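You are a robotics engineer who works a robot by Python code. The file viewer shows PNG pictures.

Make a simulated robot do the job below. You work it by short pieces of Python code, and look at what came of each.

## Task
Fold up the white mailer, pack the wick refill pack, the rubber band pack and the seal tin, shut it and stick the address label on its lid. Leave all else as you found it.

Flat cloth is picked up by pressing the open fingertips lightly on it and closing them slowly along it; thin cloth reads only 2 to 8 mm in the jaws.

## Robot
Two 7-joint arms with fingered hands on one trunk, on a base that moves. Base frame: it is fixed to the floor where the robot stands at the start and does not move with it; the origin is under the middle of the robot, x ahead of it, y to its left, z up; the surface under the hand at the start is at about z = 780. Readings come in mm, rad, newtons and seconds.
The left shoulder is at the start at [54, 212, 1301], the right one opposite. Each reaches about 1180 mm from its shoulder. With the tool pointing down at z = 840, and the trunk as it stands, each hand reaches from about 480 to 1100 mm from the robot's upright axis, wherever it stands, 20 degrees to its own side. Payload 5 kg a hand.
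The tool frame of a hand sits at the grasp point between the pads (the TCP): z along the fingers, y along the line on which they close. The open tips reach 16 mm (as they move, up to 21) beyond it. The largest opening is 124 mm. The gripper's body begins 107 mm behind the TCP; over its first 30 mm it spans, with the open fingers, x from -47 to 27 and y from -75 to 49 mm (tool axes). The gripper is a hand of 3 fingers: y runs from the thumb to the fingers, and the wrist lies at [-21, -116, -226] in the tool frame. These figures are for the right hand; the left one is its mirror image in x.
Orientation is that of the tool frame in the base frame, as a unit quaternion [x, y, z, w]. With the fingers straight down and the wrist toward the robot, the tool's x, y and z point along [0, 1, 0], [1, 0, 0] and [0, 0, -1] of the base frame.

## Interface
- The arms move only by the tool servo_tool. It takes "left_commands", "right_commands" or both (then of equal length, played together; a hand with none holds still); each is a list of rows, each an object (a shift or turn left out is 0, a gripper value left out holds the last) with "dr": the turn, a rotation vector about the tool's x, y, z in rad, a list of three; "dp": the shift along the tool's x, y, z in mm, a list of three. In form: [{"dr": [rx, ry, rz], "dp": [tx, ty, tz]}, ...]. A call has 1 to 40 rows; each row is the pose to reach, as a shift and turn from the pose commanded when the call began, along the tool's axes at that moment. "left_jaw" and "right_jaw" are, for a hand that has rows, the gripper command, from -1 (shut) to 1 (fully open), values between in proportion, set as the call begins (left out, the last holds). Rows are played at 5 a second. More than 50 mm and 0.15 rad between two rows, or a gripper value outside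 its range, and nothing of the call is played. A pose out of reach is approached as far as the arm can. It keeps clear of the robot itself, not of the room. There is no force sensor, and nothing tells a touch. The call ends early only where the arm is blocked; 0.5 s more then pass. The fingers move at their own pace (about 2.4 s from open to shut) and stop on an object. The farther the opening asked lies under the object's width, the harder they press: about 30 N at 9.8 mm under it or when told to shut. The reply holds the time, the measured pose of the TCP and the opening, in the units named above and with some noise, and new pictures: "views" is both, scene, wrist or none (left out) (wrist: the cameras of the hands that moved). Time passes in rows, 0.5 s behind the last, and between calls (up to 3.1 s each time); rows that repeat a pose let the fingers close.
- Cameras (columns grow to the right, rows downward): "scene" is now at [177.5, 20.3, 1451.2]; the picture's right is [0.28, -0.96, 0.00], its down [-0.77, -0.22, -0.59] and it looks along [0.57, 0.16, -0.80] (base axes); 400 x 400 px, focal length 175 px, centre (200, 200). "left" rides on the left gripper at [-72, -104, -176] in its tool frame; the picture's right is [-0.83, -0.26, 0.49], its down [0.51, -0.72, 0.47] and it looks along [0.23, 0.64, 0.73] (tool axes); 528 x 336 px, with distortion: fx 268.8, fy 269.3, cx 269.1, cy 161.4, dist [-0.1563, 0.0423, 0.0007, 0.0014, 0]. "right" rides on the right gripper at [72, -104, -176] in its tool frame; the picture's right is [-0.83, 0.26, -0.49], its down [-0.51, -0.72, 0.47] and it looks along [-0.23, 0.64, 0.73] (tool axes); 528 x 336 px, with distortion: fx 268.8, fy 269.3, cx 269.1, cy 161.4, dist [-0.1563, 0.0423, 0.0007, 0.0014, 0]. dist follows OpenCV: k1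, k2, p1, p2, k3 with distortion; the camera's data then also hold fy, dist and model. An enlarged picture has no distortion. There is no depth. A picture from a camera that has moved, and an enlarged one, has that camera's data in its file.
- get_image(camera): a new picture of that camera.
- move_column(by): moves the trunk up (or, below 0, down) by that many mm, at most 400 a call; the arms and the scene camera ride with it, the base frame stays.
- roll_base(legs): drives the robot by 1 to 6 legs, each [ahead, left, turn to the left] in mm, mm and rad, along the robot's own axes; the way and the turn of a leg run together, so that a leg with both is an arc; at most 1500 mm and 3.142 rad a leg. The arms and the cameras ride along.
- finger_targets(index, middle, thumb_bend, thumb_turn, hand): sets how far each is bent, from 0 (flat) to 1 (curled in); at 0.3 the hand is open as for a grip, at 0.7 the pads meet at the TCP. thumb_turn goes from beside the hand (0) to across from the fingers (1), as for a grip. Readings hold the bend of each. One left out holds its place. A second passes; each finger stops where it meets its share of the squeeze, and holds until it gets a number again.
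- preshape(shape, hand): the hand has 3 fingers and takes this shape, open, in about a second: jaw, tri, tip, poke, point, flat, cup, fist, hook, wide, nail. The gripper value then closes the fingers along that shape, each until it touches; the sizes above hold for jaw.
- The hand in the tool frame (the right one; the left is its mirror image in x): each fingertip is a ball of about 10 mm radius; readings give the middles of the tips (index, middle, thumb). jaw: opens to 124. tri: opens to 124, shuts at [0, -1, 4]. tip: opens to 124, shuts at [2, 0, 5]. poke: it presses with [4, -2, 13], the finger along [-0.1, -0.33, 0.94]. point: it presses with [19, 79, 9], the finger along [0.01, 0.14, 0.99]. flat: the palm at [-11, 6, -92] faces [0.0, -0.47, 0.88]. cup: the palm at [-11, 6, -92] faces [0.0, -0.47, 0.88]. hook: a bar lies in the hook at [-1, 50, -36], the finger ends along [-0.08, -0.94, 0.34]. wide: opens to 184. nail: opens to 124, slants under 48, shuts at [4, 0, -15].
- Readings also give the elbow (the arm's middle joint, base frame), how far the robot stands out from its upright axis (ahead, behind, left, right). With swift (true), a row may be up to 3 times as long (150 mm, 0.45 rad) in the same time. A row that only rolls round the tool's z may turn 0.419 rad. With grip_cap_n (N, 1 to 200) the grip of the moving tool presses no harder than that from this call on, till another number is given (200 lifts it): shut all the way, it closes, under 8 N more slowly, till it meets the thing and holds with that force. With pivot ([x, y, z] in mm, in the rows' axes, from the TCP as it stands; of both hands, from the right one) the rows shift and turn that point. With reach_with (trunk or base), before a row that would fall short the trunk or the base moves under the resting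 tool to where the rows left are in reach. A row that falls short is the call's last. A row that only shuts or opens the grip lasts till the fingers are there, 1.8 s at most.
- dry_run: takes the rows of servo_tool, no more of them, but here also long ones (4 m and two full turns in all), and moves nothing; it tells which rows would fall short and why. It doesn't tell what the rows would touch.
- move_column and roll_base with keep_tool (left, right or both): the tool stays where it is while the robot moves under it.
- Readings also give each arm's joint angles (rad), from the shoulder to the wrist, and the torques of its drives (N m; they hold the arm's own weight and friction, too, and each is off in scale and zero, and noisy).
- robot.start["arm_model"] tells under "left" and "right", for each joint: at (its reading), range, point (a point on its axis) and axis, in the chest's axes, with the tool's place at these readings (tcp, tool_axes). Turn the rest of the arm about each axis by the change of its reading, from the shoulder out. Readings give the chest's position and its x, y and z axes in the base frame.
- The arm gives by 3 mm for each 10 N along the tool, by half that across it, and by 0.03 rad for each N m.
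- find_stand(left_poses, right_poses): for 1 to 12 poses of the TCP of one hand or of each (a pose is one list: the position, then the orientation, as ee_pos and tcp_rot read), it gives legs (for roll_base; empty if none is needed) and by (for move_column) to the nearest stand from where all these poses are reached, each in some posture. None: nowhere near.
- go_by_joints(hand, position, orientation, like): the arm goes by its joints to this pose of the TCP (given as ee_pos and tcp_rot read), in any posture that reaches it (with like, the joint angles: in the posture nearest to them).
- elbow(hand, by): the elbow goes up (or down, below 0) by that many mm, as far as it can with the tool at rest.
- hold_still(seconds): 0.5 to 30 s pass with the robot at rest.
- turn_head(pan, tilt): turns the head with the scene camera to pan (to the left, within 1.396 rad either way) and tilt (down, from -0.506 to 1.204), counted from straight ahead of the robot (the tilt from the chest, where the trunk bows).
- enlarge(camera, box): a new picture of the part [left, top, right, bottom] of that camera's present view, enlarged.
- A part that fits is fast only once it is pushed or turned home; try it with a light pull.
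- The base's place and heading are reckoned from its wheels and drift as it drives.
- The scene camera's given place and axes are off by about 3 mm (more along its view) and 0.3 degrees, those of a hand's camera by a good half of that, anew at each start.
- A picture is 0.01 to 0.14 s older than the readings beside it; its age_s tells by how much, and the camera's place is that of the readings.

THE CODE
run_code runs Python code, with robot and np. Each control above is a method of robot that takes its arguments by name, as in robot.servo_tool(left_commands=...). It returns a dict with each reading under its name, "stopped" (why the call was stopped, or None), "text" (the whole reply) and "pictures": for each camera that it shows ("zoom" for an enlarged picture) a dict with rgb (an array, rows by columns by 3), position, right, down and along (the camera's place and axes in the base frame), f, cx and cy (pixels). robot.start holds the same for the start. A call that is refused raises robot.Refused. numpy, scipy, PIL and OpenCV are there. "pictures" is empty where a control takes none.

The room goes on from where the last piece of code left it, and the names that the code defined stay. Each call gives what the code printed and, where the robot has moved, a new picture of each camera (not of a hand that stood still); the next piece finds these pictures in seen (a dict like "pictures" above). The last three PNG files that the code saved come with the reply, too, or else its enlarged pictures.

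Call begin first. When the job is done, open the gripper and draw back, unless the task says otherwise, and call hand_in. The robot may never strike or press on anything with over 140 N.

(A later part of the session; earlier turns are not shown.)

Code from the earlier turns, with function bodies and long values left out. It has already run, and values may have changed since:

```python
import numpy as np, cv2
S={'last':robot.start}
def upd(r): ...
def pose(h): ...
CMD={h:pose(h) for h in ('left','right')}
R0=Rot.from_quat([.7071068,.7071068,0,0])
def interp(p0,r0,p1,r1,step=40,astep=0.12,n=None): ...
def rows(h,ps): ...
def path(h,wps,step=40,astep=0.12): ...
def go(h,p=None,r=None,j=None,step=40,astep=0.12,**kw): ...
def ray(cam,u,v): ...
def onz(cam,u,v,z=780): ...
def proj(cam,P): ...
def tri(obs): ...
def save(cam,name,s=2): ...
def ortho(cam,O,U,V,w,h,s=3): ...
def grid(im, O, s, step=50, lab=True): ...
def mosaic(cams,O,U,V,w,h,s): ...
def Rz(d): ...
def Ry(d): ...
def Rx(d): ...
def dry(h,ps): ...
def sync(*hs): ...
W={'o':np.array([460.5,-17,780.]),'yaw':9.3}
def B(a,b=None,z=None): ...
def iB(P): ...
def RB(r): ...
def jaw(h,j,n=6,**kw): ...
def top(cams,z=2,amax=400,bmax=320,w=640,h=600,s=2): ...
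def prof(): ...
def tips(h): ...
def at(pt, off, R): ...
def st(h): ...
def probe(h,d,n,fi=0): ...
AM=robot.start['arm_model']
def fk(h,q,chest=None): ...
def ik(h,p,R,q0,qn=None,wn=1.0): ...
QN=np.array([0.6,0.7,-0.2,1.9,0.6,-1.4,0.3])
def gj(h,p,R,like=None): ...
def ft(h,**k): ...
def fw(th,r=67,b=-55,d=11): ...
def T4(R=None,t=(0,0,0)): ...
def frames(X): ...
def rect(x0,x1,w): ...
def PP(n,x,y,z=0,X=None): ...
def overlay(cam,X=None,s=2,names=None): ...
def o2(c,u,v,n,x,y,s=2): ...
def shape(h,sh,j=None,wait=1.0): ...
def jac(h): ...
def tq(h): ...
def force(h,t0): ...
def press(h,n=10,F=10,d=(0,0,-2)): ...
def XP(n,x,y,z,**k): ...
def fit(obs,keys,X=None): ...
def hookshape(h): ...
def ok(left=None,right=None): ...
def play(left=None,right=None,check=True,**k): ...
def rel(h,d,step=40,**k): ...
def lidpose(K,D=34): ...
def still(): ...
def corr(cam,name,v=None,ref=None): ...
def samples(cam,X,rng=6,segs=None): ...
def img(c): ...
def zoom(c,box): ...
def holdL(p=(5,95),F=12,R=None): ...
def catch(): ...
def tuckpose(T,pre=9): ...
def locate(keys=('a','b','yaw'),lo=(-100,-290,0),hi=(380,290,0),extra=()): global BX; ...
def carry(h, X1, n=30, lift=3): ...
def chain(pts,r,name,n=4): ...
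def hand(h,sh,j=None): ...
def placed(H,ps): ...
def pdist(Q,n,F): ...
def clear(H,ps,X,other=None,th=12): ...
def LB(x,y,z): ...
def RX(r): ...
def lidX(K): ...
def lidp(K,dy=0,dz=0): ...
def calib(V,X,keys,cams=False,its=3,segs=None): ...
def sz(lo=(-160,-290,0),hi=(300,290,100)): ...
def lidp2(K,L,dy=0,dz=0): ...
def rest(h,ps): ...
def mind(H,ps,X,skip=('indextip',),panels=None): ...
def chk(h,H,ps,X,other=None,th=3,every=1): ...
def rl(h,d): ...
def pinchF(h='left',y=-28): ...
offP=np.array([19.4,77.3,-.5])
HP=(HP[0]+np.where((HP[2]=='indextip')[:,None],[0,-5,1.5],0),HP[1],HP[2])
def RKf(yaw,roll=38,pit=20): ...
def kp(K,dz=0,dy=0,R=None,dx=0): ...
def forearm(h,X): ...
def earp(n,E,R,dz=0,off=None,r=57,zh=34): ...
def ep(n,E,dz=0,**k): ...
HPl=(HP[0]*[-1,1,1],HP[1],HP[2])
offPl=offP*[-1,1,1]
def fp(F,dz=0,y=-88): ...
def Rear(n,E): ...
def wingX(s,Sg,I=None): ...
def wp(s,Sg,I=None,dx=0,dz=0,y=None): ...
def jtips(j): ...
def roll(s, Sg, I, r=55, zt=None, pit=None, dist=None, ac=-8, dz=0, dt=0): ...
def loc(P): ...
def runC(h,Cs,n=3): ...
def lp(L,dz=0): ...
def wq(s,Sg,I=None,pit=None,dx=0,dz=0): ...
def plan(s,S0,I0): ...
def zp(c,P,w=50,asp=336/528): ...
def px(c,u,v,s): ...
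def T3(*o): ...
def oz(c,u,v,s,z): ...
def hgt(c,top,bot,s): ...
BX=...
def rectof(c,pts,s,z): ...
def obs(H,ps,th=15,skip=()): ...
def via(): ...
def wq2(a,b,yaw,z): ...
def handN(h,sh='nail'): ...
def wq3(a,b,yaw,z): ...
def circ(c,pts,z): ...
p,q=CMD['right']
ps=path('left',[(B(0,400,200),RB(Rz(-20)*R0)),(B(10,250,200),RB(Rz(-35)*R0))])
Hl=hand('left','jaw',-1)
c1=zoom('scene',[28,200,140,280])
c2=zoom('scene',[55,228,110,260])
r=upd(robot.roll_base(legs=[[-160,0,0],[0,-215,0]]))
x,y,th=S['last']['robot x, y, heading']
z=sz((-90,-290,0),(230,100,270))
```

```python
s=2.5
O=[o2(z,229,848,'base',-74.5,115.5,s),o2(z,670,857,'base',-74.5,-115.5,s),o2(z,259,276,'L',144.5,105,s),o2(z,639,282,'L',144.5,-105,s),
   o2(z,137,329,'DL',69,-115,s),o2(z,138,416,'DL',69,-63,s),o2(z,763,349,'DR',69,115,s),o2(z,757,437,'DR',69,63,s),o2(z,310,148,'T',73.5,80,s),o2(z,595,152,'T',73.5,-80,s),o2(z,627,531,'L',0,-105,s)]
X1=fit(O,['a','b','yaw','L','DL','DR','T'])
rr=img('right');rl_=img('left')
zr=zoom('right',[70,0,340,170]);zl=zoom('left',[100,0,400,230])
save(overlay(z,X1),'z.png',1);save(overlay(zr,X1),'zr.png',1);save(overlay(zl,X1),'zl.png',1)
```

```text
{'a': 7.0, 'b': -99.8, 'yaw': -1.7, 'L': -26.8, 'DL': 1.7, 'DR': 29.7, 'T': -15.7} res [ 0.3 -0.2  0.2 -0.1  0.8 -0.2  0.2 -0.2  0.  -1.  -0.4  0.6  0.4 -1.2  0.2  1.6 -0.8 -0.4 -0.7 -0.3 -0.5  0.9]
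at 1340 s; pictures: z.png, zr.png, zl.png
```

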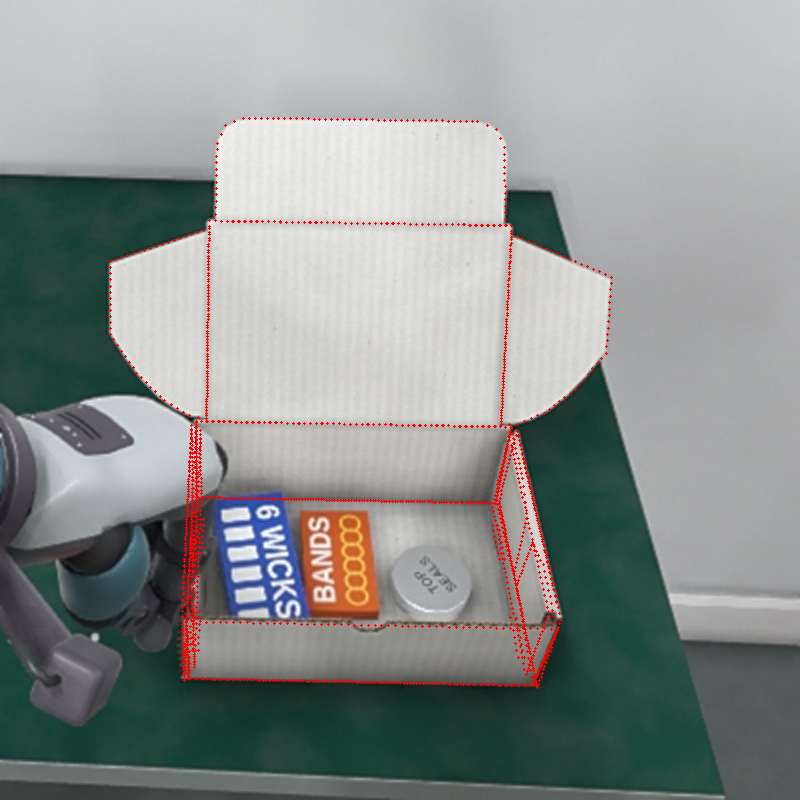

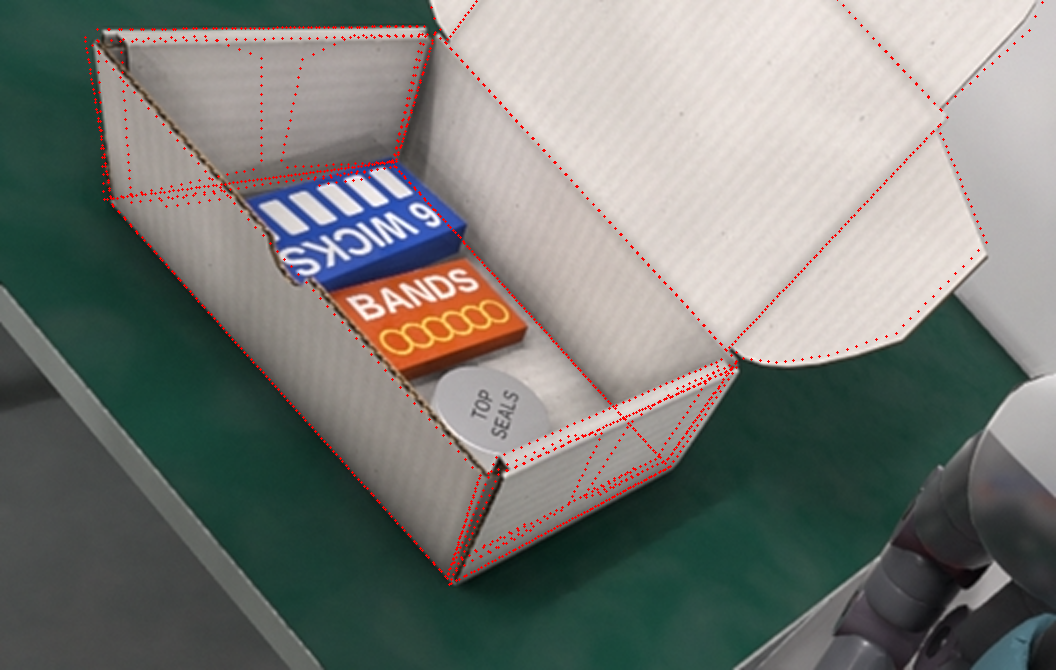

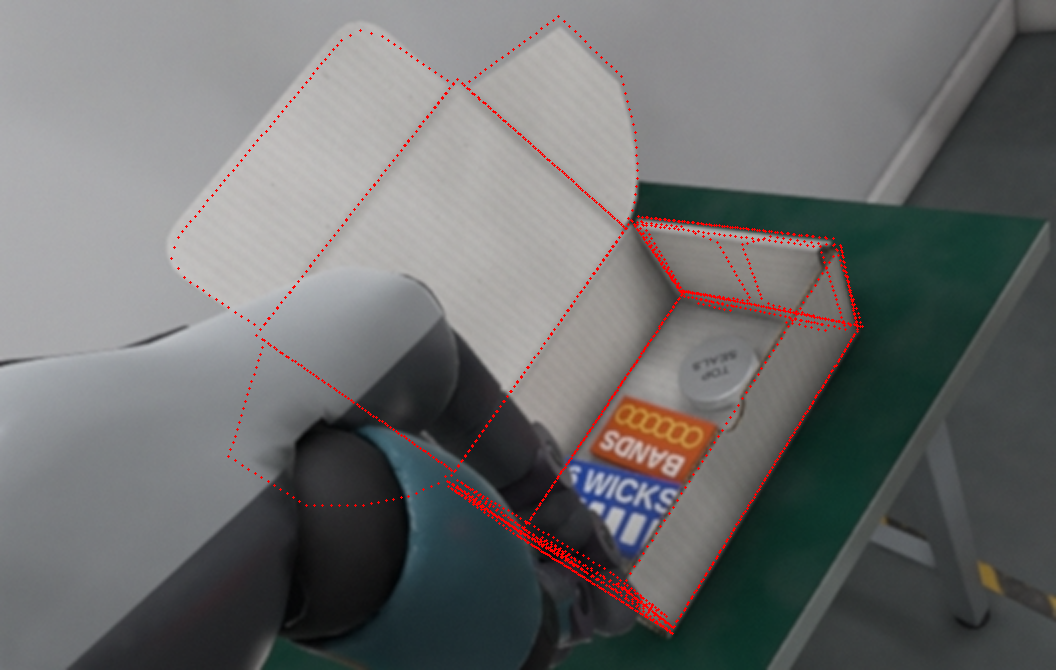

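```python
O2=O+[o2(zr,454,580,'base',-74.5,-115.5),o2(zr,111,198,'base',-74.5,115.5),o2(zr,987,257,'DR',69,115),o2(zr,903,339,'DR',69,63),o2(zr,948,116,'L',144.5,-105),o2(zr,97,43,'F',78.5,-112.5),
  o2(zl,561,27,'DR',69,115),o2(zl,620,80,'DR',69,63),o2(zl,456,83,'L',144.5,-105),o2(zl,856,331,'base',-74.5,-115.5),o2(zl,672,636,'base',-74.5,115.5),o2(zl,340,27,'T',73.5,-82),o2(zl,169,233,'T',73.5,82)]
X1=fit(O2,['a','b','yaw','L','DL','DR','T','F','K']);BX.update(X1)
from scipy.spatial.transform import Rotation as Rot
def Rside(h,yaw=0,down=20,roll=0):
    g=1 if h=='left' else -1
    zax=np.array([0,-g,0.]);yax=np.array([1.,0,0]);R=Rot.from_matrix(np.c_[np.cross(yax,zax),yax,zax])
    return RX(Rz(g*yaw)*Rx(g*down)*Ry(-roll)*R)
for h in('left','right'):print(Rside(h).as_matrix().round(2))
print(offP,offPl)
```

```text
{'a': 7.9, 'b': -99.3, 'yaw': -1.5, 'L': -30.6, 'DL': -6.0, 'DR': 21.3, 'T': -4.0, 'F': 87.3, 'K': 88.1} res [ 0.2 -0.5 -0.1 -1.   0.1  0.8 -0.8  0.5  0.2 -0.8 -0.2  0.6  0.7 -2.   0.8  0.5 -1.6 -0.9  0.3 -1.  -0.8  2.  -0.3  0.6 -1.6  0.2  1.9 -1.2 -0.4  1.6 -2.3
  0.8 -0.2 -3.4 -1.6 -2.9 -0.  -0.4  0.5 -0.6  0.9 -2.8 -1.4 -2.2 -1.3  1.   0.2 -1.2]
[[ 0.   1.  -0. ]
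 [ 0.3 -0.  -0.9]
 [-0.9  0.  -0.3]]
[[ 0.   1.   0. ]
 [ 0.3 -0.   0.9]
 [ 0.9 -0.  -0.3]]
[19.4 77.3 -0.5] [-19.4  77.3  -0.5]
at 1340 s; pictures: none, as the robot has not moved
```

```python
def dX(s,D,k=22,D0=0): return {**BX,'D'+s:D,'L':BX['L']+k*np.cos(np.radians(D))*min(1,max(0,D-D0)/30)}
def dp(s,D,x=52,y=64,off=11.5,R=None,D0=0,k=22):
    h='left' if s=='L' else 'right'
    return at(PP('D'+s,x,-y if s=='L' else y,-off,dX(s,D,k,D0)),offPl if s=='L' else offP,R)
Rh=RX(Rz(20)*Ry(-1)*R0);hold=lambda z:at(LB(-3,-56,z),[0,0,0],Rh)
Hh=hand('right','jaw',.12)
print('holder',clear(Hh,hold(18),BX,th=10),rest('right',hold(18)))
Oh=placed(Hh,hold(18))
for yaw,down in((0,15),(10,15),(-10,20),(0,30)):
    R_=Rside('left',-yaw,down)
    print(yaw,down)
    for D in (0,30,60,90,125,135):
        p=dp('L',D,R=R_);q,e,m=ik('left',*p,QN,wn=.3)
        print('  ',D,round(e,1),round(m,2),q.round(1),clear(HPl,p,dX('L',D),Oh,th=8));obs(HPl,[p])
```

```text
holder middle/K:-2 middletip/base:2 thumbtip/base:2 indextip/base:2 middletip/table:4 thumbtip/table:4 indextip/table:4 middle/L:5 middletip/K:8 (np.float64(0.0), np.float64(0.56))
0 15
   0 0.0 0.52 [ 0.5  0.1  0.   1.7  1.3 -1.1  0.3] index/DL:-4 indextip/DL:-4
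   30 0.0 0.54 [ 0.4  0.1  0.   1.8  1.3 -1.1  0.4] indextip/DL:1 index/DL:5
   60 0.0 0.54 [ 0.4  0.1  0.   1.9  1.2 -1.   0.4] indextip/DL:1
   90 0.0 0.53 [ 0.4  0.1 -0.   1.9  1.2 -1.   0.4] indextip/DL:0
   125 0.0 0.5 [ 0.5  0.1 -0.1  1.8  1.1 -1.   0.4] indextip/DL:-1
   135 0.0 0.48 [ 0.5  0.1 -0.1  1.8  1.1 -1.   0.4] indextip/DL:-1 index/DL:8
10 15
   0 0.0 0.53 [ 0.6  0.1  0.1  1.5  1.4 -1.3  0.2] indextip/DL:-2 index/DL:-1
   30 0.0 0.56 [ 0.5  0.2  0.1  1.7  1.4 -1.2  0.2] indextip/DL:1 index/DL:7
   60 0.0 0.56 [ 0.5  0.2  0.   1.8  1.4 -1.2  0.3] indextip/DL:0
   90 0.0 0.55 [ 0.5  0.1  0.   1.8  1.3 -1.2  0.3] indextip/DL:0
   125 0.0 0.51 [ 0.5  0.1 -0.   1.7  1.3 -1.2  0.3] indextip/DL:-1 index/DL:8
   135 0.0 0.5 [ 0.6  0.1 -0.   1.7  1.3 -1.2  0.3] indextip/DL:-1 index/DL:6
-10 20
   0 0.0 0.53 [ 0.4  0.1 -0.   1.8  1.  -0.9  0.5] index/DL:-8 indextip/DL:-6
   30 0.0 0.54 [ 0.4  0.1 -0.   1.9  1.  -0.9  0.6] indextip/DL:0 index/DL:3
   60 0.0 0.52 [ 0.3  0.1 -0.   2.   0.9 -0.9  0.6] indextip/DL:1 index/DL:8
   90 0.0 0.5 [ 0.4  0.1 -0.1  2.   0.9 -0.9  0.6] indextip/DL:0
   125 0.0 0.46 [ 0.4  0.1 -0.1  1.9  0.8 -0.9  0.6] indextip/DL:0
   135 0.0 0.44 [ 0.4  0.  -0.1  1.9  0.8 -0.9  0.6] indextip/DL:0
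0 30
   0 0.0 0.62 [ 0.5  0.2 -0.1  1.8  1.  -1.1  0.4] index/DL:-8 indextip/DL:-6
   30 0.0 0.6 [ 0.5  0.2 -0.1  1.9  1.  -1.1  0.5] indextip/DL:1 index/DL:4
   60 0.0 0.55 [ 0.4  0.2 -0.1  2.   1.  -1.1  0.5] indextip/DL:0 index/DL:8
   90 0.0 0.54 [ 0.5  0.2 -0.1  2.   0.9 -1.1  0.6] indextip/DL:0
   125 0.0 0.57 [ 0.5  0.2 -0.2  1.9  0.9 -1.1  0.6] indextip/DL:-1
   135 0.0 0.56 [ 0.5  0.2 -0.2  1.9  0.9 -1.1  0.6] indextip/DL:-1
at 1340 s; pictures: none, as the robot has not moved
```

```python
print(circ(zr,[(436,385),(470,367),(510,375),(540,400),(545,425),(490,450),(450,425)],16), BX)
jaw('right',.1,2,grip_cap_n=200)
shape('right','jaw',.1);shape('left','point',None,2.5);st('right');st('left')
Rh=RX(Rz(25)*Ry(-1)*R0);hold=lambda z:at(LB(-6,-59,z),[0,0,0],Rh)
Hh=hand('right','jaw',.1)
RL=Rside('left',-5,15)
p0=dp('L',-6,off=27,R=RL,x=105)
psr=path('right',[hold(150),hold(24)+(20,)])
psl=path('left',[(p0[0]+Rz(W['yaw']).apply([-120,70,70]),p0[1]),(p0[0]+Rz(W['yaw']).apply([0,20,10]),p0[1]),p0])
chk('right',Hh,psr,BX,th=3);chk('left',HPl,psl,BX,th=15);obs(HPl,psl);print(len(psr),len(psl),ok(left=psl,right=psr))
```

```text
(array([   2.5, -153.3,   26.2]), np.float64(0.7009839355947882)) {'a': 7.874958228171802, 'b': -99.30740981376874, 'yaw': -1.5090569462795773, 'F': 87.25065498708214, 'K': 88.07243755349049, 'FL': 90, 'FR': 90, 'KL': 90, 'KR': 90, 'SL': 90, 'SR': 90, 'IL': 180, 'IR': 180, 'L': -30.55741596070696, 'T': -4.00202949625602, 'DL': -5.99466221154539, 'DR': 21.34515602500161}
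right jaw [0.48, 0.48, 0.47, 1.0] [[7.8, 43.8, 5.1], [-15.6, 43.9, 5.5], [0.4, -45.7, 4.3]]
left point [0.28, 1.0, 1.0, 0.86] [[-18.2, 77.0, -0.7], [13.9, -7.9, -70.1], [-22.8, 37.4, -32.7]]
right bend [0.48, 0.48, 0.47, 1.0] tips(tool) [[7.8, 43.8, 5.1], [-15.6, 43.9, 5.5], [0.4, -45.7, 4.3]] 
  tips(work) [[-118.9, -344.6, 177.2], [-110.8, -366.6, 176.8], [-200.4, -382.5, 176.0]] q [0.949, 1.644, -0.969, 2.349, 0.953, -0.679, 0.628]
left bend [0.28, 1.0, 1.0, 0.86] tips(tool) [[-18.2, 77.0, -0.7], [13.9, -7.9, -70.1], [-22.8, 37.4, -32.7]] 
  tips(work) [[-98.9, -21.1, 201.7], [-149.8, 53.8, 271.2], [-133.9, -2.2, 233.7]] q [0.757, 0.483, -0.571, 2.426, 0.579, -1.737, 0.387]
right 13 middle/K:3
14 17 True
at 1351 s; pictures: scene, right
```

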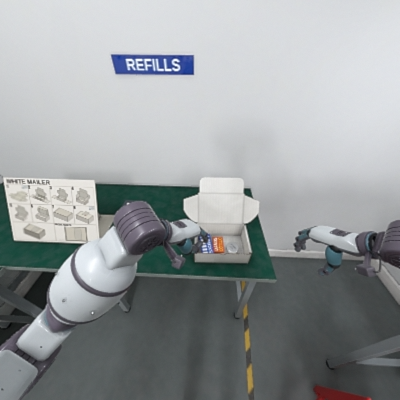

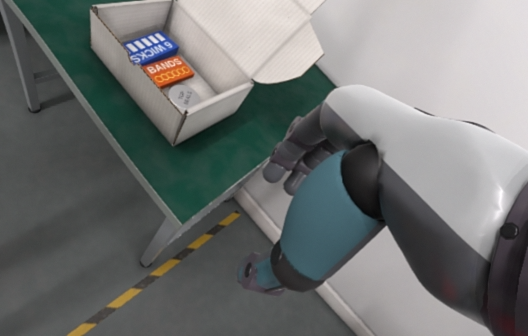

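```python
play(left=psl)
play(right=psr);still();press('right',9,22,(0,0,-2));st('right');st('left')
def look(lo=(-90,-290,0),hi=(230,100,270),X=None,nm='z.png'):
    global z
    z=sz(lo,hi);save(overlay(z,X) if X else z,nm,1.25 if X else 2.5)
look()
```

```text
left at [518.1 107.8 873.6] err [-0.7 -1.5 -0.7] rot err 0.003 w 0.0 t 1354.7
right at [ 484.2 -173.1  803.1] err [ 0.1  1.8 -0.9] rot err 0.004 w 69.0 t 1357.9
cmd [   0.3 -158.1   22. ] err [-0.6  1.6 -0.6] tipz [17.  16.5 16.4] F [ 1.8  1.3 -2.3]
cmd [   0.3 -158.1   20. ] err [-0.8  0.4 -0.4] tipz [15.  14.7 14.7] F [ 2.   1.4 -2.7]
cmd [   0.3 -158.1   18. ] err [-1.   0.5  1.3] tipz [14.6 14.2 15.6] F [ 2.2  1.7 -6. ]
cmd [   0.3 -158.1   16. ] err [-0.5  0.4  2.4] tipz [13.8 13.4 15.1] F [ 0.4  0.  -7.4]
cmd [   0.3 -158.1   14. ] err [-0.   0.8  4.6] tipz [13.9 13.7 15.4] F [  2.8   2.2 -12.5]
cmd [   0.3 -158.1   12. ] err [-1.8  2.4  7.3] tipz [14.5 14.4 15.2] F [  0.2   2.  -14. ]
cmd [   0.3 -158.1   10. ] err [-1.9  2.2  9.2] tipz [14.6 15.  15.7] F [  3.1   2.5 -19.3]
cmd [   0.3 -158.1    8. ] err [-1.8  2.6 11.4] tipz [14.5 14.2 15.5] F [  2.    3.6 -23.6]
right bend [0.48, 0.48, 0.46, 1.0] tips(tool) [[8.9, 44.0, 4.9], [-15.8, 43.3, 5.2], [-0.1, -46.5, 3.9]] 
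  tips(work) [[35.5, -129.9, 14.5], [44.6, -152.9, 14.2], [-44.1, -174.0, 15.5]] q [1.016, 0.867, -1.065, 1.936, 0.623, -0.99, 0.625]
left bend [0.28, 1.0, 1.0, 0.86] tips(tool) [[-18.2, 77.0, -0.7], [13.9, -7.9, -70.1], [-22.8, 37.4, -32.7]] 
  tips(work) [[154.4, 103.8, 112.3], [78.9, 188.6, 99.3], [118.5, 137.9, 125.1]] q [0.599, 0.234, 0.033, 1.499, 1.463, -1.127, 0.155]
at 1363 s; pictures: scene, right, left, z.png
```

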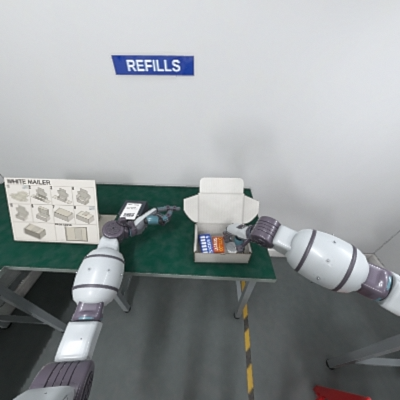

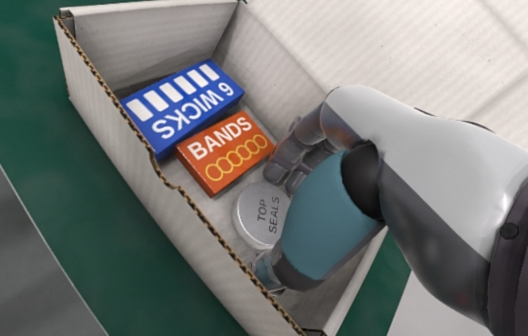

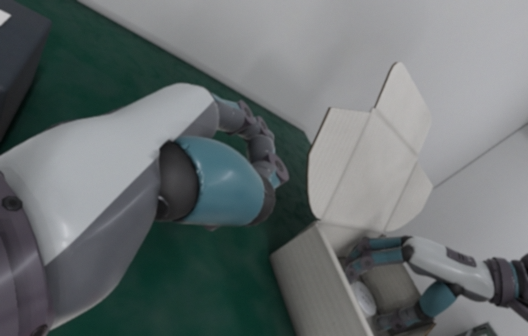

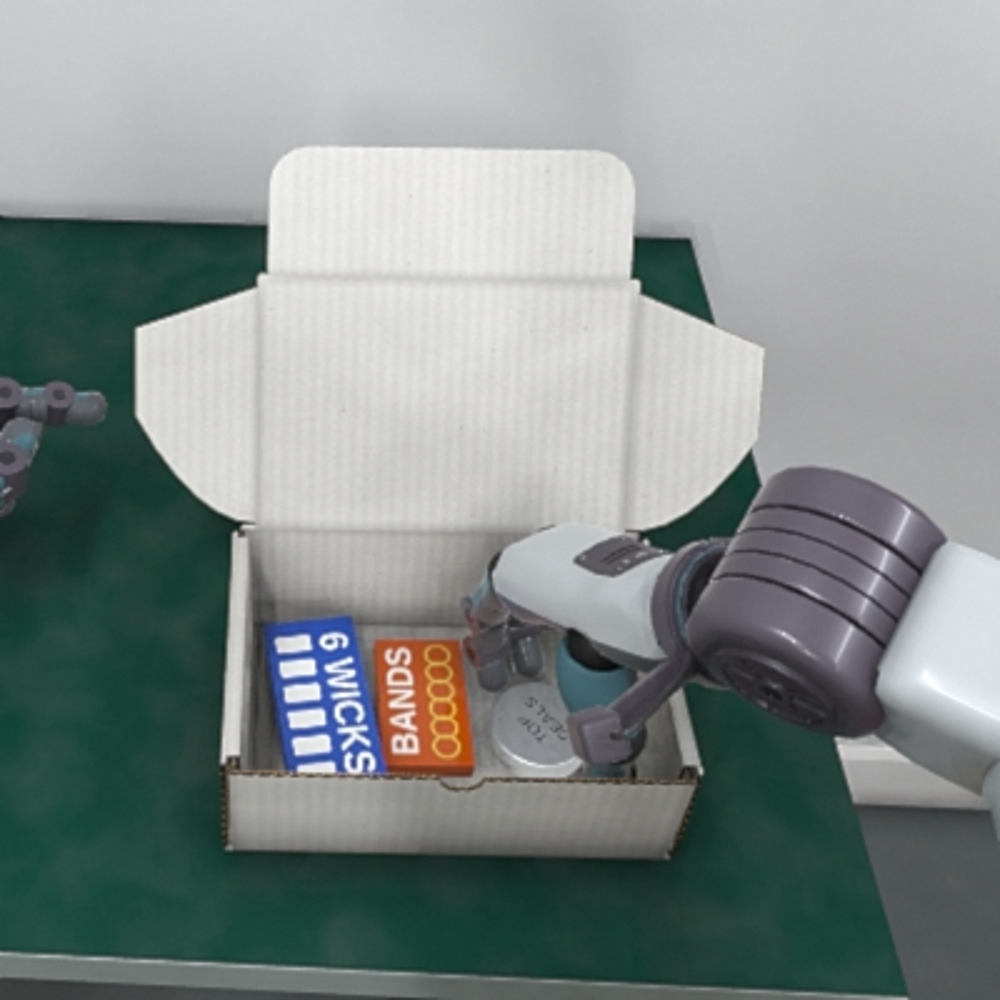

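```python
ps=path('left',[dp('L',-6,off=24,R=RL,x=54)+(15,)])+[dp('L',D,R=RL,x=54,D0=-3) for D in range(-6,46,5)]
play(left=ps);look(X=dX('L',44));st('left')
```

```text
left at [451.2  45.  910.8] err [0.3 0.3 0.5] rot err 0.005 w 0.0 t 1367.0
left bend [0.28, 1.0, 1.0, 0.86] tips(tool) [[-19.2, 77.7, 0.8], [13.9, -7.9, -70.1], [-22.8, 37.4, -32.7]] 
  tips(work) [[80.0, 49.8, 148.8], [3.5, 135.9, 135.6], [43.5, 85.5, 161.1]] q [0.452, 0.265, -0.044, 1.792, 1.393, -1.031, 0.349]
at 1367 s; pictures: scene, left, z.png
```

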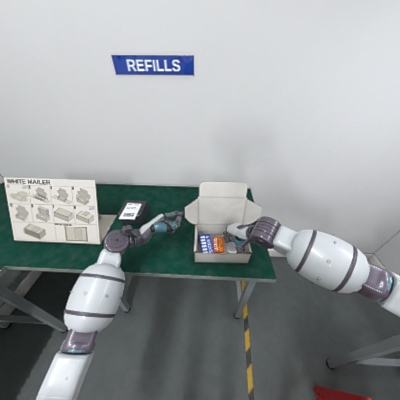

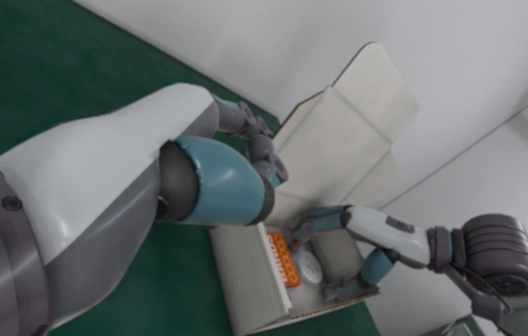

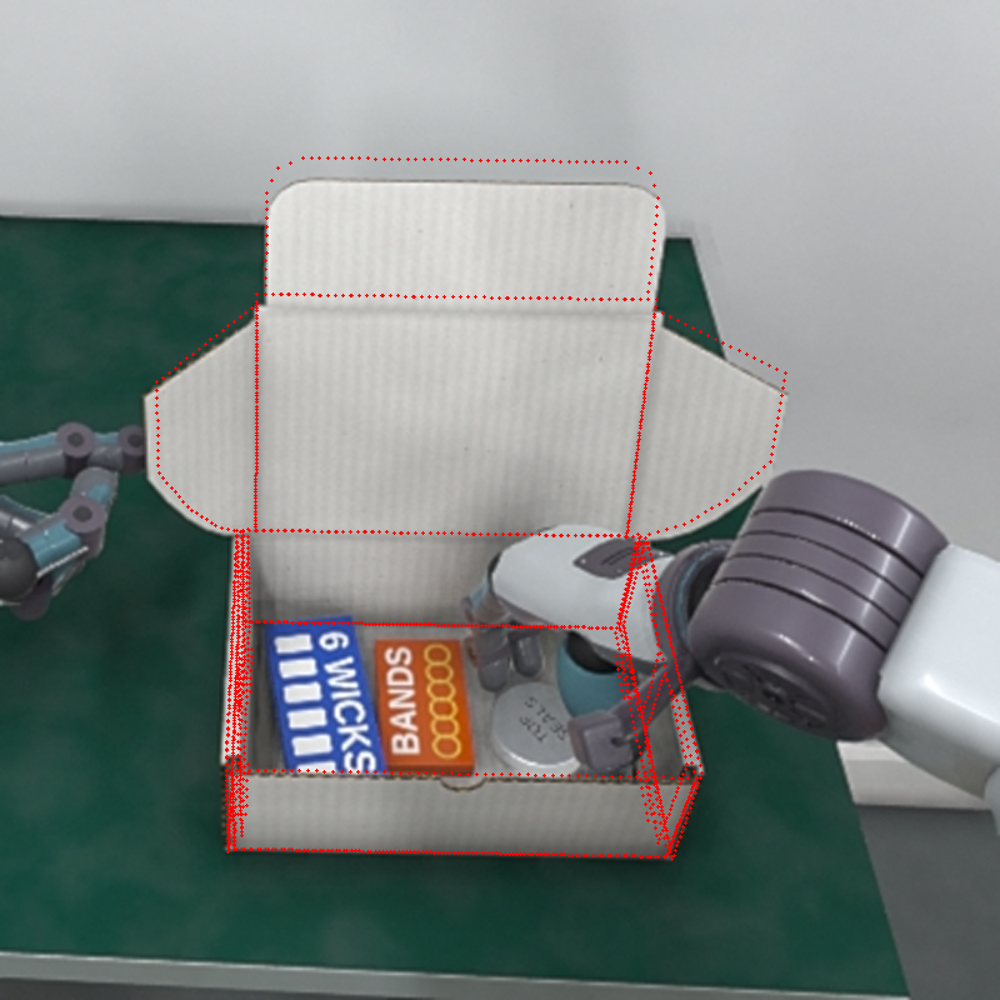

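```python
ps=[dp('L',D,R=RL,x=54,D0=-3) for D in range(48,91,6)]
play(left=ps);look(X=dX('L',90));st('left')
```

```text
left at [453.1   9.  925.2] err [-1.1 -0.5  1.6] rot err 0.004 w 119.3 t 1369.1
left bend [0.29, 1.0, 1.0, 0.86] tips(tool) [[-19.0, 75.9, 0.3], [13.9, -7.9, -70.1], [-22.8, 37.4, -32.7]] 
  tips(work) [[74.3, 14.7, 163.2], [-0.5, 100.1, 150.0], [39.5, 49.7, 175.6]] q [0.457, 0.236, -0.087, 1.834, 1.323, -1.007, 0.412]
at 1369 s; pictures: scene, left, z.png
```

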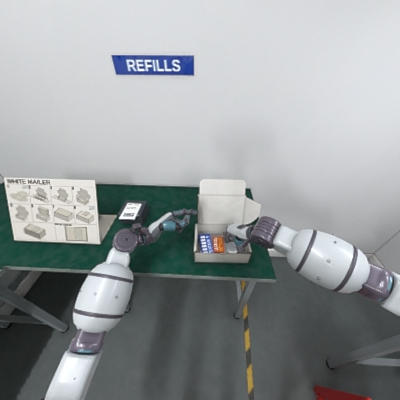

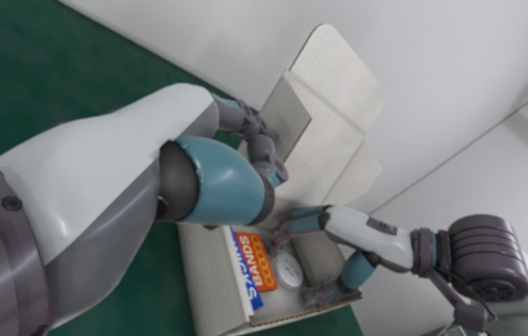

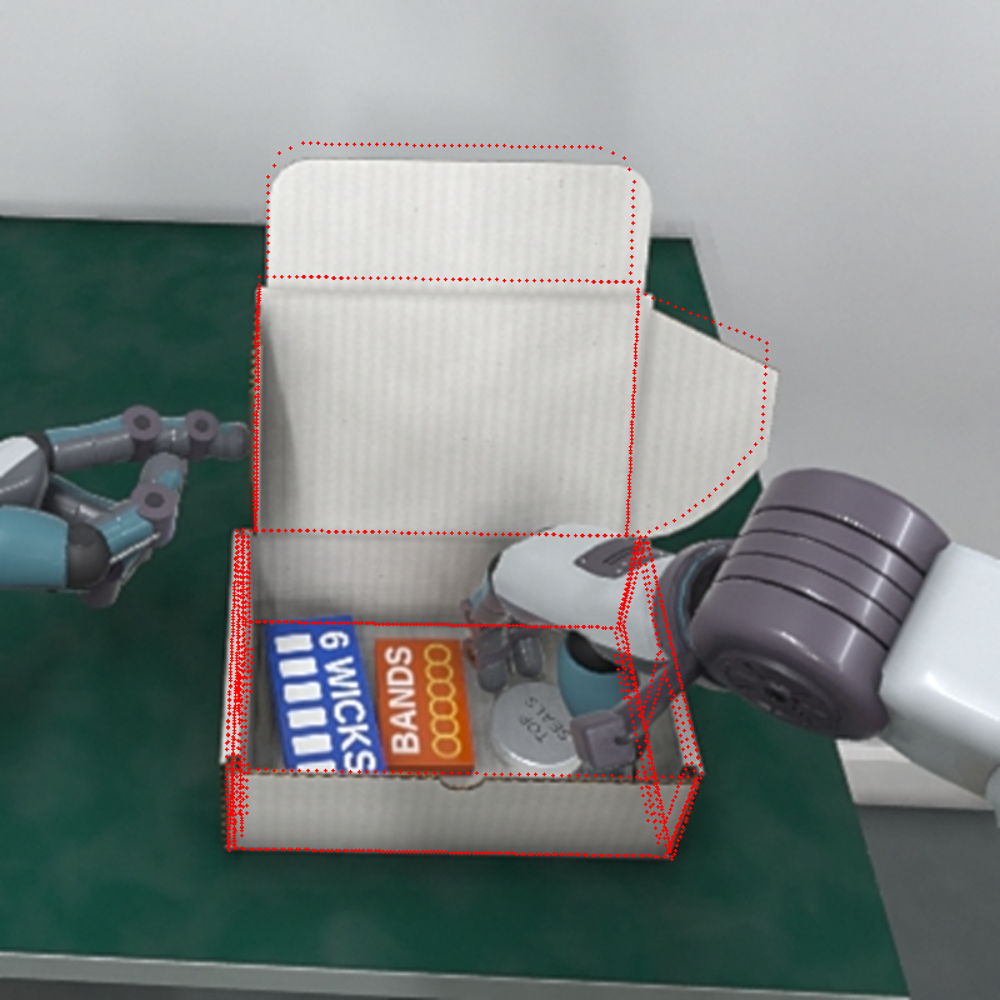

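```python
ps=[dp('L',D,R=RL,x=54,D0=-3,k=10) for D in range(94,119,4)]
play(left=ps);look(X=dX('L',118,10),nm='z0.png');zl0=img('left')
ps=[dp('L',D,R=RL,x=54,D0=-3,k=10) for D in range(112,75,-6)]+[dp('L',76,R=RL,x=54,D0=-3,k=10,off=30)]
play(left=ps);still();look()
zl=zp('left',XP('DL',35,-90,0,DL=90),110);save(zl,'zl.png',2)
```

```text
left at [464.1 -13.9 927.2] err [-1.2  2.   3.5] rot err 0.004 w 119.3 t 1371.1
left at [454.4  40.5 919.3] err [0.2 0.  0.7] rot err 0.001 w 119.3 t 1374.0
at 1375 s; pictures: scene, left, z0.png, z.png, zl.png
```

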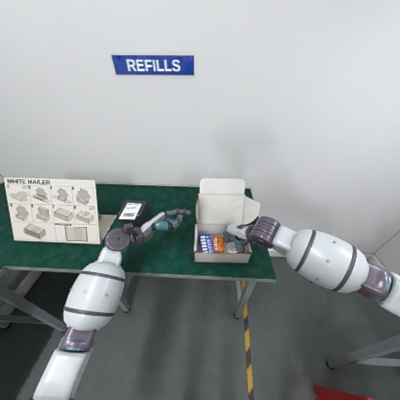

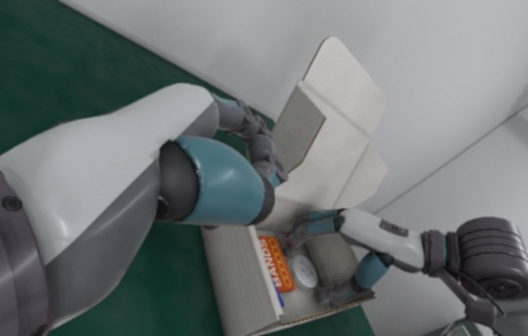

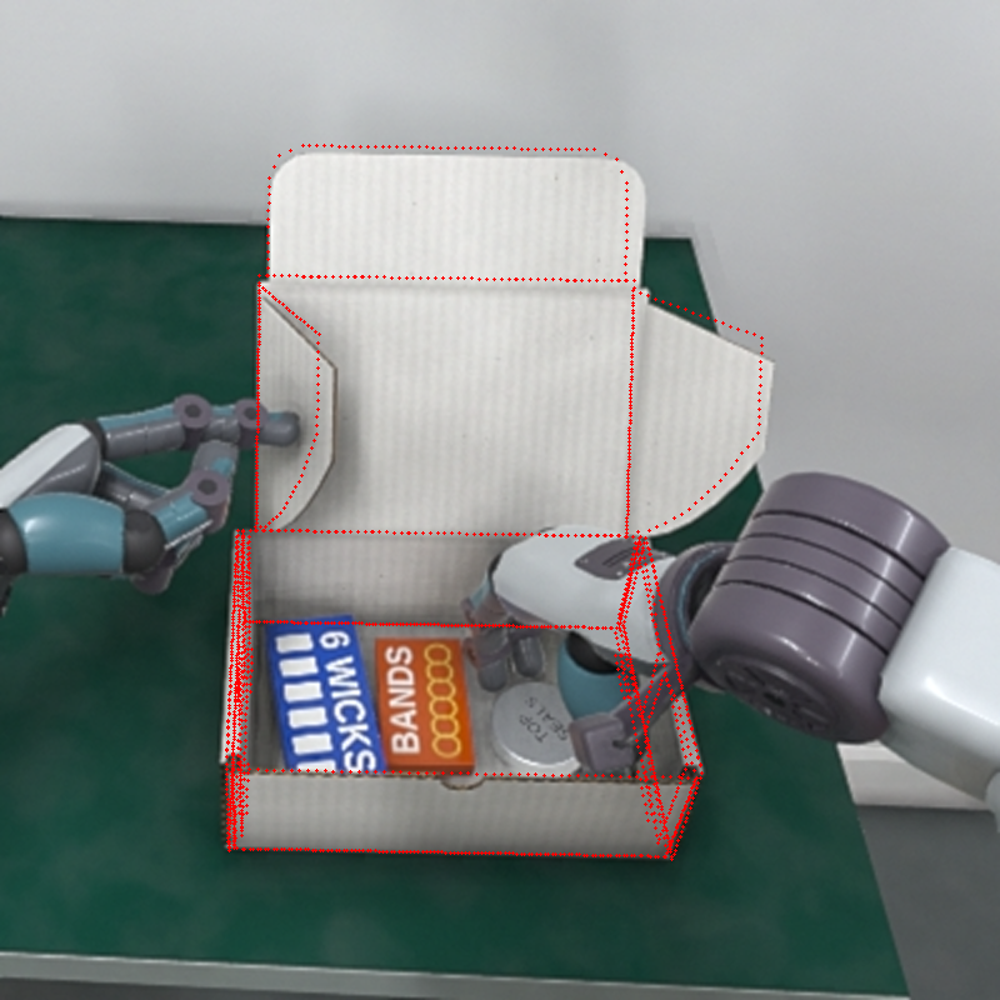

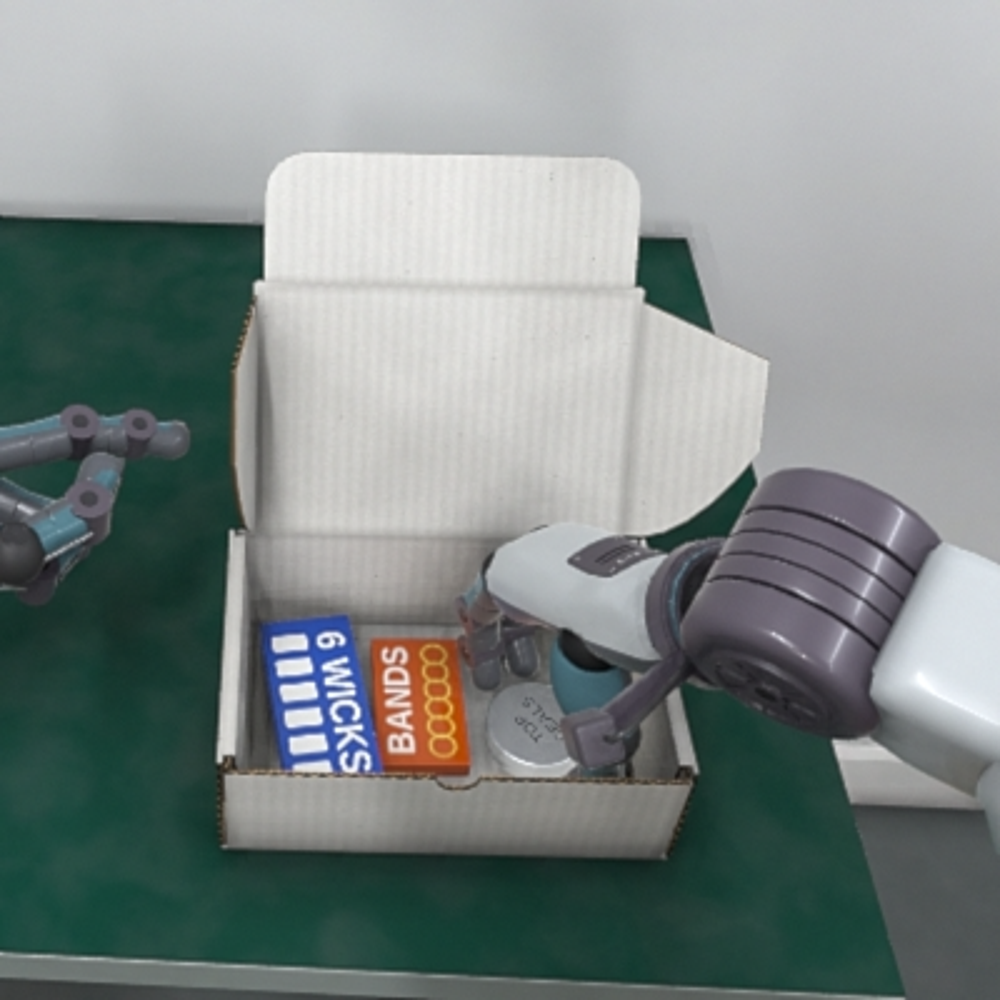

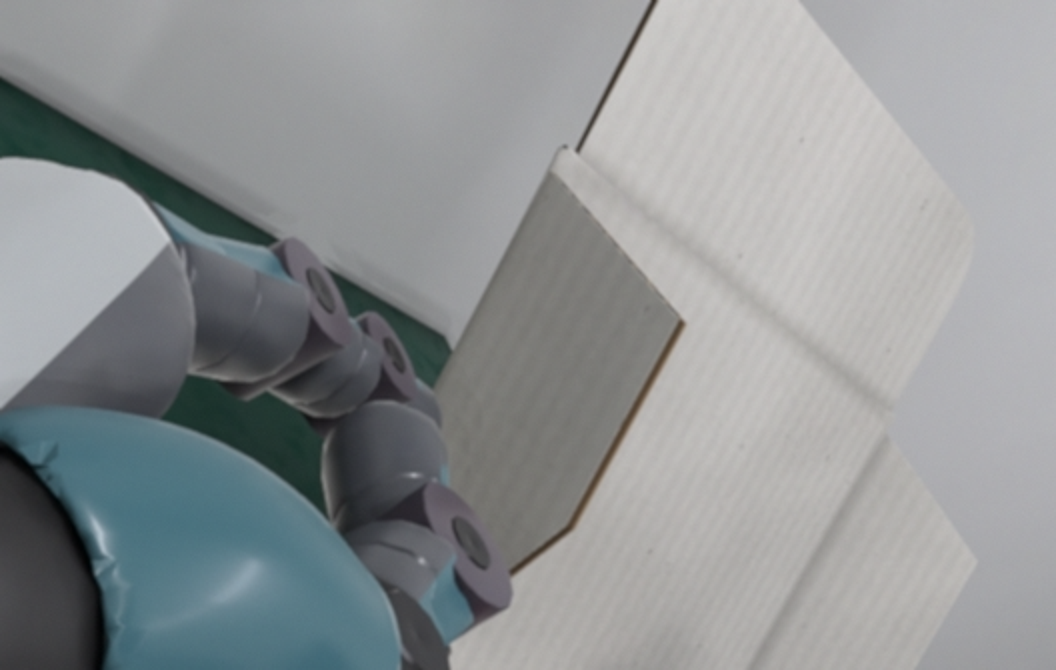

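```python
O=[o2(z,224,849,'base',-74.5,115.5,s),o2(z,667,859,'base',-74.5,-115.5,s),o2(z,255,282,'L',144.5,105,s),o2(z,644,290,'L',144.5,-105,s),o2(z,234,368,'DL',69,-115,s),o2(z,233,462,'DL',69,-63,s),o2(z,769,362,'DR',69,115,s),o2(z,760,452,'DR',69,63,s),
 o2(zl,683,322,'DL',69,-115),o2(zl,573,527,'DL',69,-63),o2(zl,565,148,'L',144.5,105),o2(zl,893,412,'L',144.5,-105),o2(zl,977,561,'DR',69,115)]
X1=fit(O,['a','b','yaw','L','DL','DR']);X1=fit(O,['a','b','yaw','L','DL','DR','K'])
```

```text
{'a': 6.5, 'b': -99.7, 'yaw': -1.9, 'L': -23.8, 'DL': 83.8, 'DR': 24.6} res [ 0.1  0.2  0.5  0.6  0.6 -0.   0.6 -0.3  1.3  0.3  1.3  1.9  1.8 -1.4  1.4  0.1  1.8 -2.4 -3.1  3.4 -2.4 -1.8 -0.1  1.5  1.3 -1.5]
{'a': 7.1, 'b': -99.7, 'yaw': -1.9, 'L': -24.7, 'DL': 83.7, 'DR': 24.5, 'K': 88.8} res [ 0.1 -0.3  0.4  0.1  0.6  0.1  0.6 -0.2  1.2  0.3  1.2  1.9  1.8 -1.4  1.5  0.2  1.8 -2.5 -3.   3.5 -2.5 -1.5 -0.1  1.6  1.2 -1.5]
at 1375 s; pictures: none, as the robot has not moved
```

```python
ps=[dp('L',D,R=RL,x=54,D0=-3,k=10) for D in list(range(80,127,6))+[125,128]]
play(left=ps);look(X=dX('L',128,10),nm='z0.png')
ps=[dp('L',D,R=RL,x=54,D0=-3,k=10) for D in range(122,79,-6)]+[dp('L',80,R=RL,x=54,D0=-3,k=10,off=30)]
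play(left=ps);still();look(X={**BX,'L':-24,'DL':90})
zl=zp('left',XP('DL',35,-90,0,DL=90),110);save(overlay(zl,{**BX,'L':-24,'DL':90}),'zl.png',1)
```

```text
left at [472.5 -23.1 922.7] err [1.2 1.1 1.1] rot err 0.009 w 0.2 t 1377.1
left at [453.7  38.1 920.6] err [0.5 1.  0.5] rot err 0.004 w 0.2 t 1379.4
at 1380 s; pictures: scene, left, z0.png, z.png, zl.png
```

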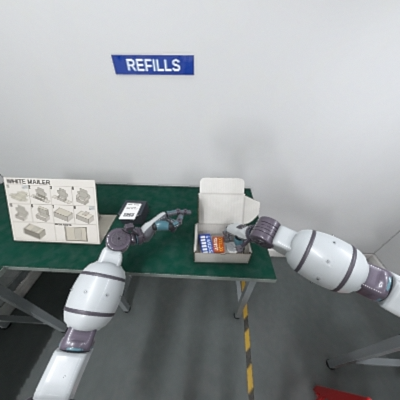

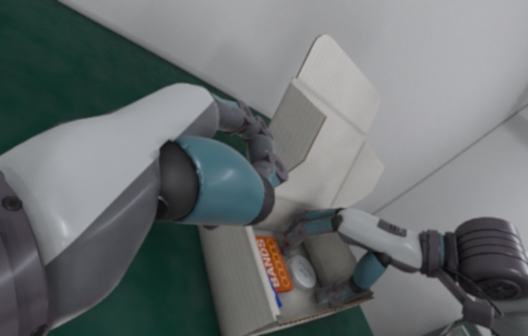

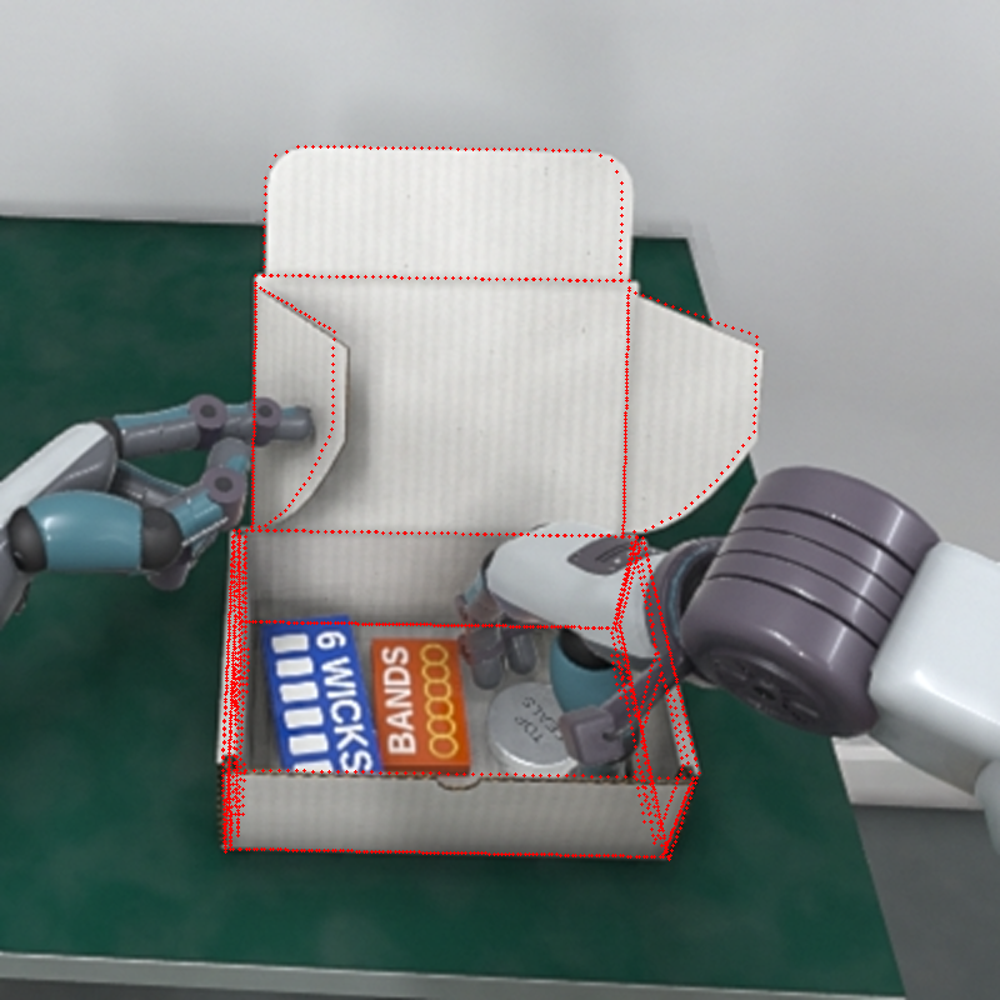

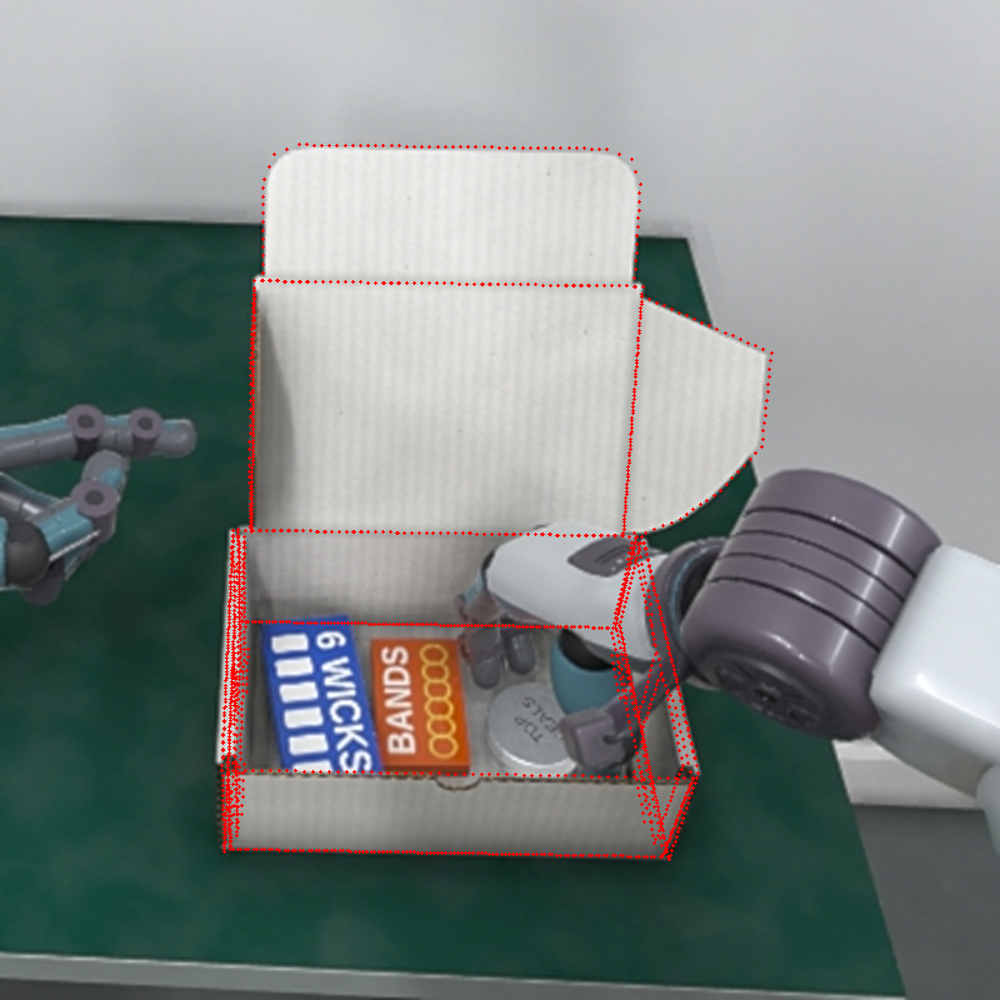

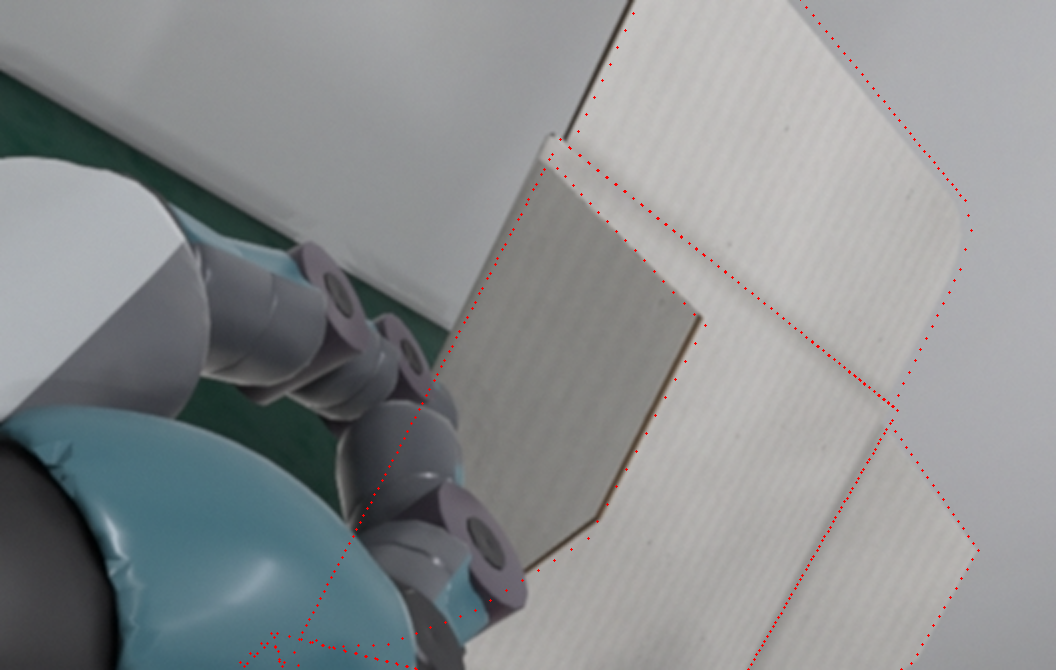

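```python
BX.update(L=-26,DL=90,DR=24,a=7.2,b=-99.3,yaw=-1.7,K=88.5)
RhL=RX(Rz(6)*Ry(-1)*R0);holdL2=lambda z:at(LB(-4,56,z),[0,0,0],RhL)
HhL=hand('left','jaw',0)
print('holder',clear(HhL,holdL2(37),BX,th=12),'|',clear(HhL,holdL2(37),{**BX,'L':-5},th=12),rest('left',holdL2(37)))
for k in (60,100,140,170):print(k,clear(HhL,holdL2(k),BX,th=12))
print([loc(iB(holdL2(37)[0]+holdL2(37)[1].apply(v))).round() for v in ([-8,41,5],[16,41,5],[0,-41,4])])
OhL=placed(HhL,holdL2(37))
RR=Rside('right',-5,15)
for D in (20,30,60,90,125,135):
    p=dp('R',D,R=RR,D0=22);q,e,m=ik('right',*p,QN,wn=.3)
    print('  ',D,round(e,1),round(m,2),q.round(1),clear(HP,p,dX('R',D,D0=22),OhL,th=8))
for k in (60,100,140):print(k,clear(Hh,hold(k),BX,th=12))
```

```text
holder middle/K:4 middle/L:4 | middle/K:4 middle/L:4 palm/DL:8 (np.float64(0.0), np.float64(0.42))
60 middle/K:12 middle/L:12
100 
140 
170 
[array([38., 52., 33.]), array([35., 76., 33.]), array([-45.,  52.,  32.])]
   20 0.0 0.64 [ 0.5  0.3  0.3  1.6  1.5 -1.4  0.1] indextip/DR:1 index/DR:4
   30 0.0 0.64 [ 0.5  0.3  0.3  1.6  1.5 -1.4  0.2] indextip/DR:1 index/DR:6
   60 0.0 0.66 [ 0.4  0.3  0.3  1.7  1.5 -1.4  0.2] indextip/DR:0
   90 0.0 0.66 [ 0.4  0.3  0.3  1.7  1.5 -1.3  0.2] indextip/DR:0
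   125 0.0 0.64 [ 0.5  0.2  0.2  1.7  1.4 -1.3  0.3] indextip/DR:-1
   135 0.0 0.63 [ 0.5  0.2  0.2  1.7  1.4 -1.3  0.3] indextip/DR:-1 index/DR:7
60 middle/K:9 middle/L:9
100 
140
at 1380 s; pictures: none, as the robot has not moved
```

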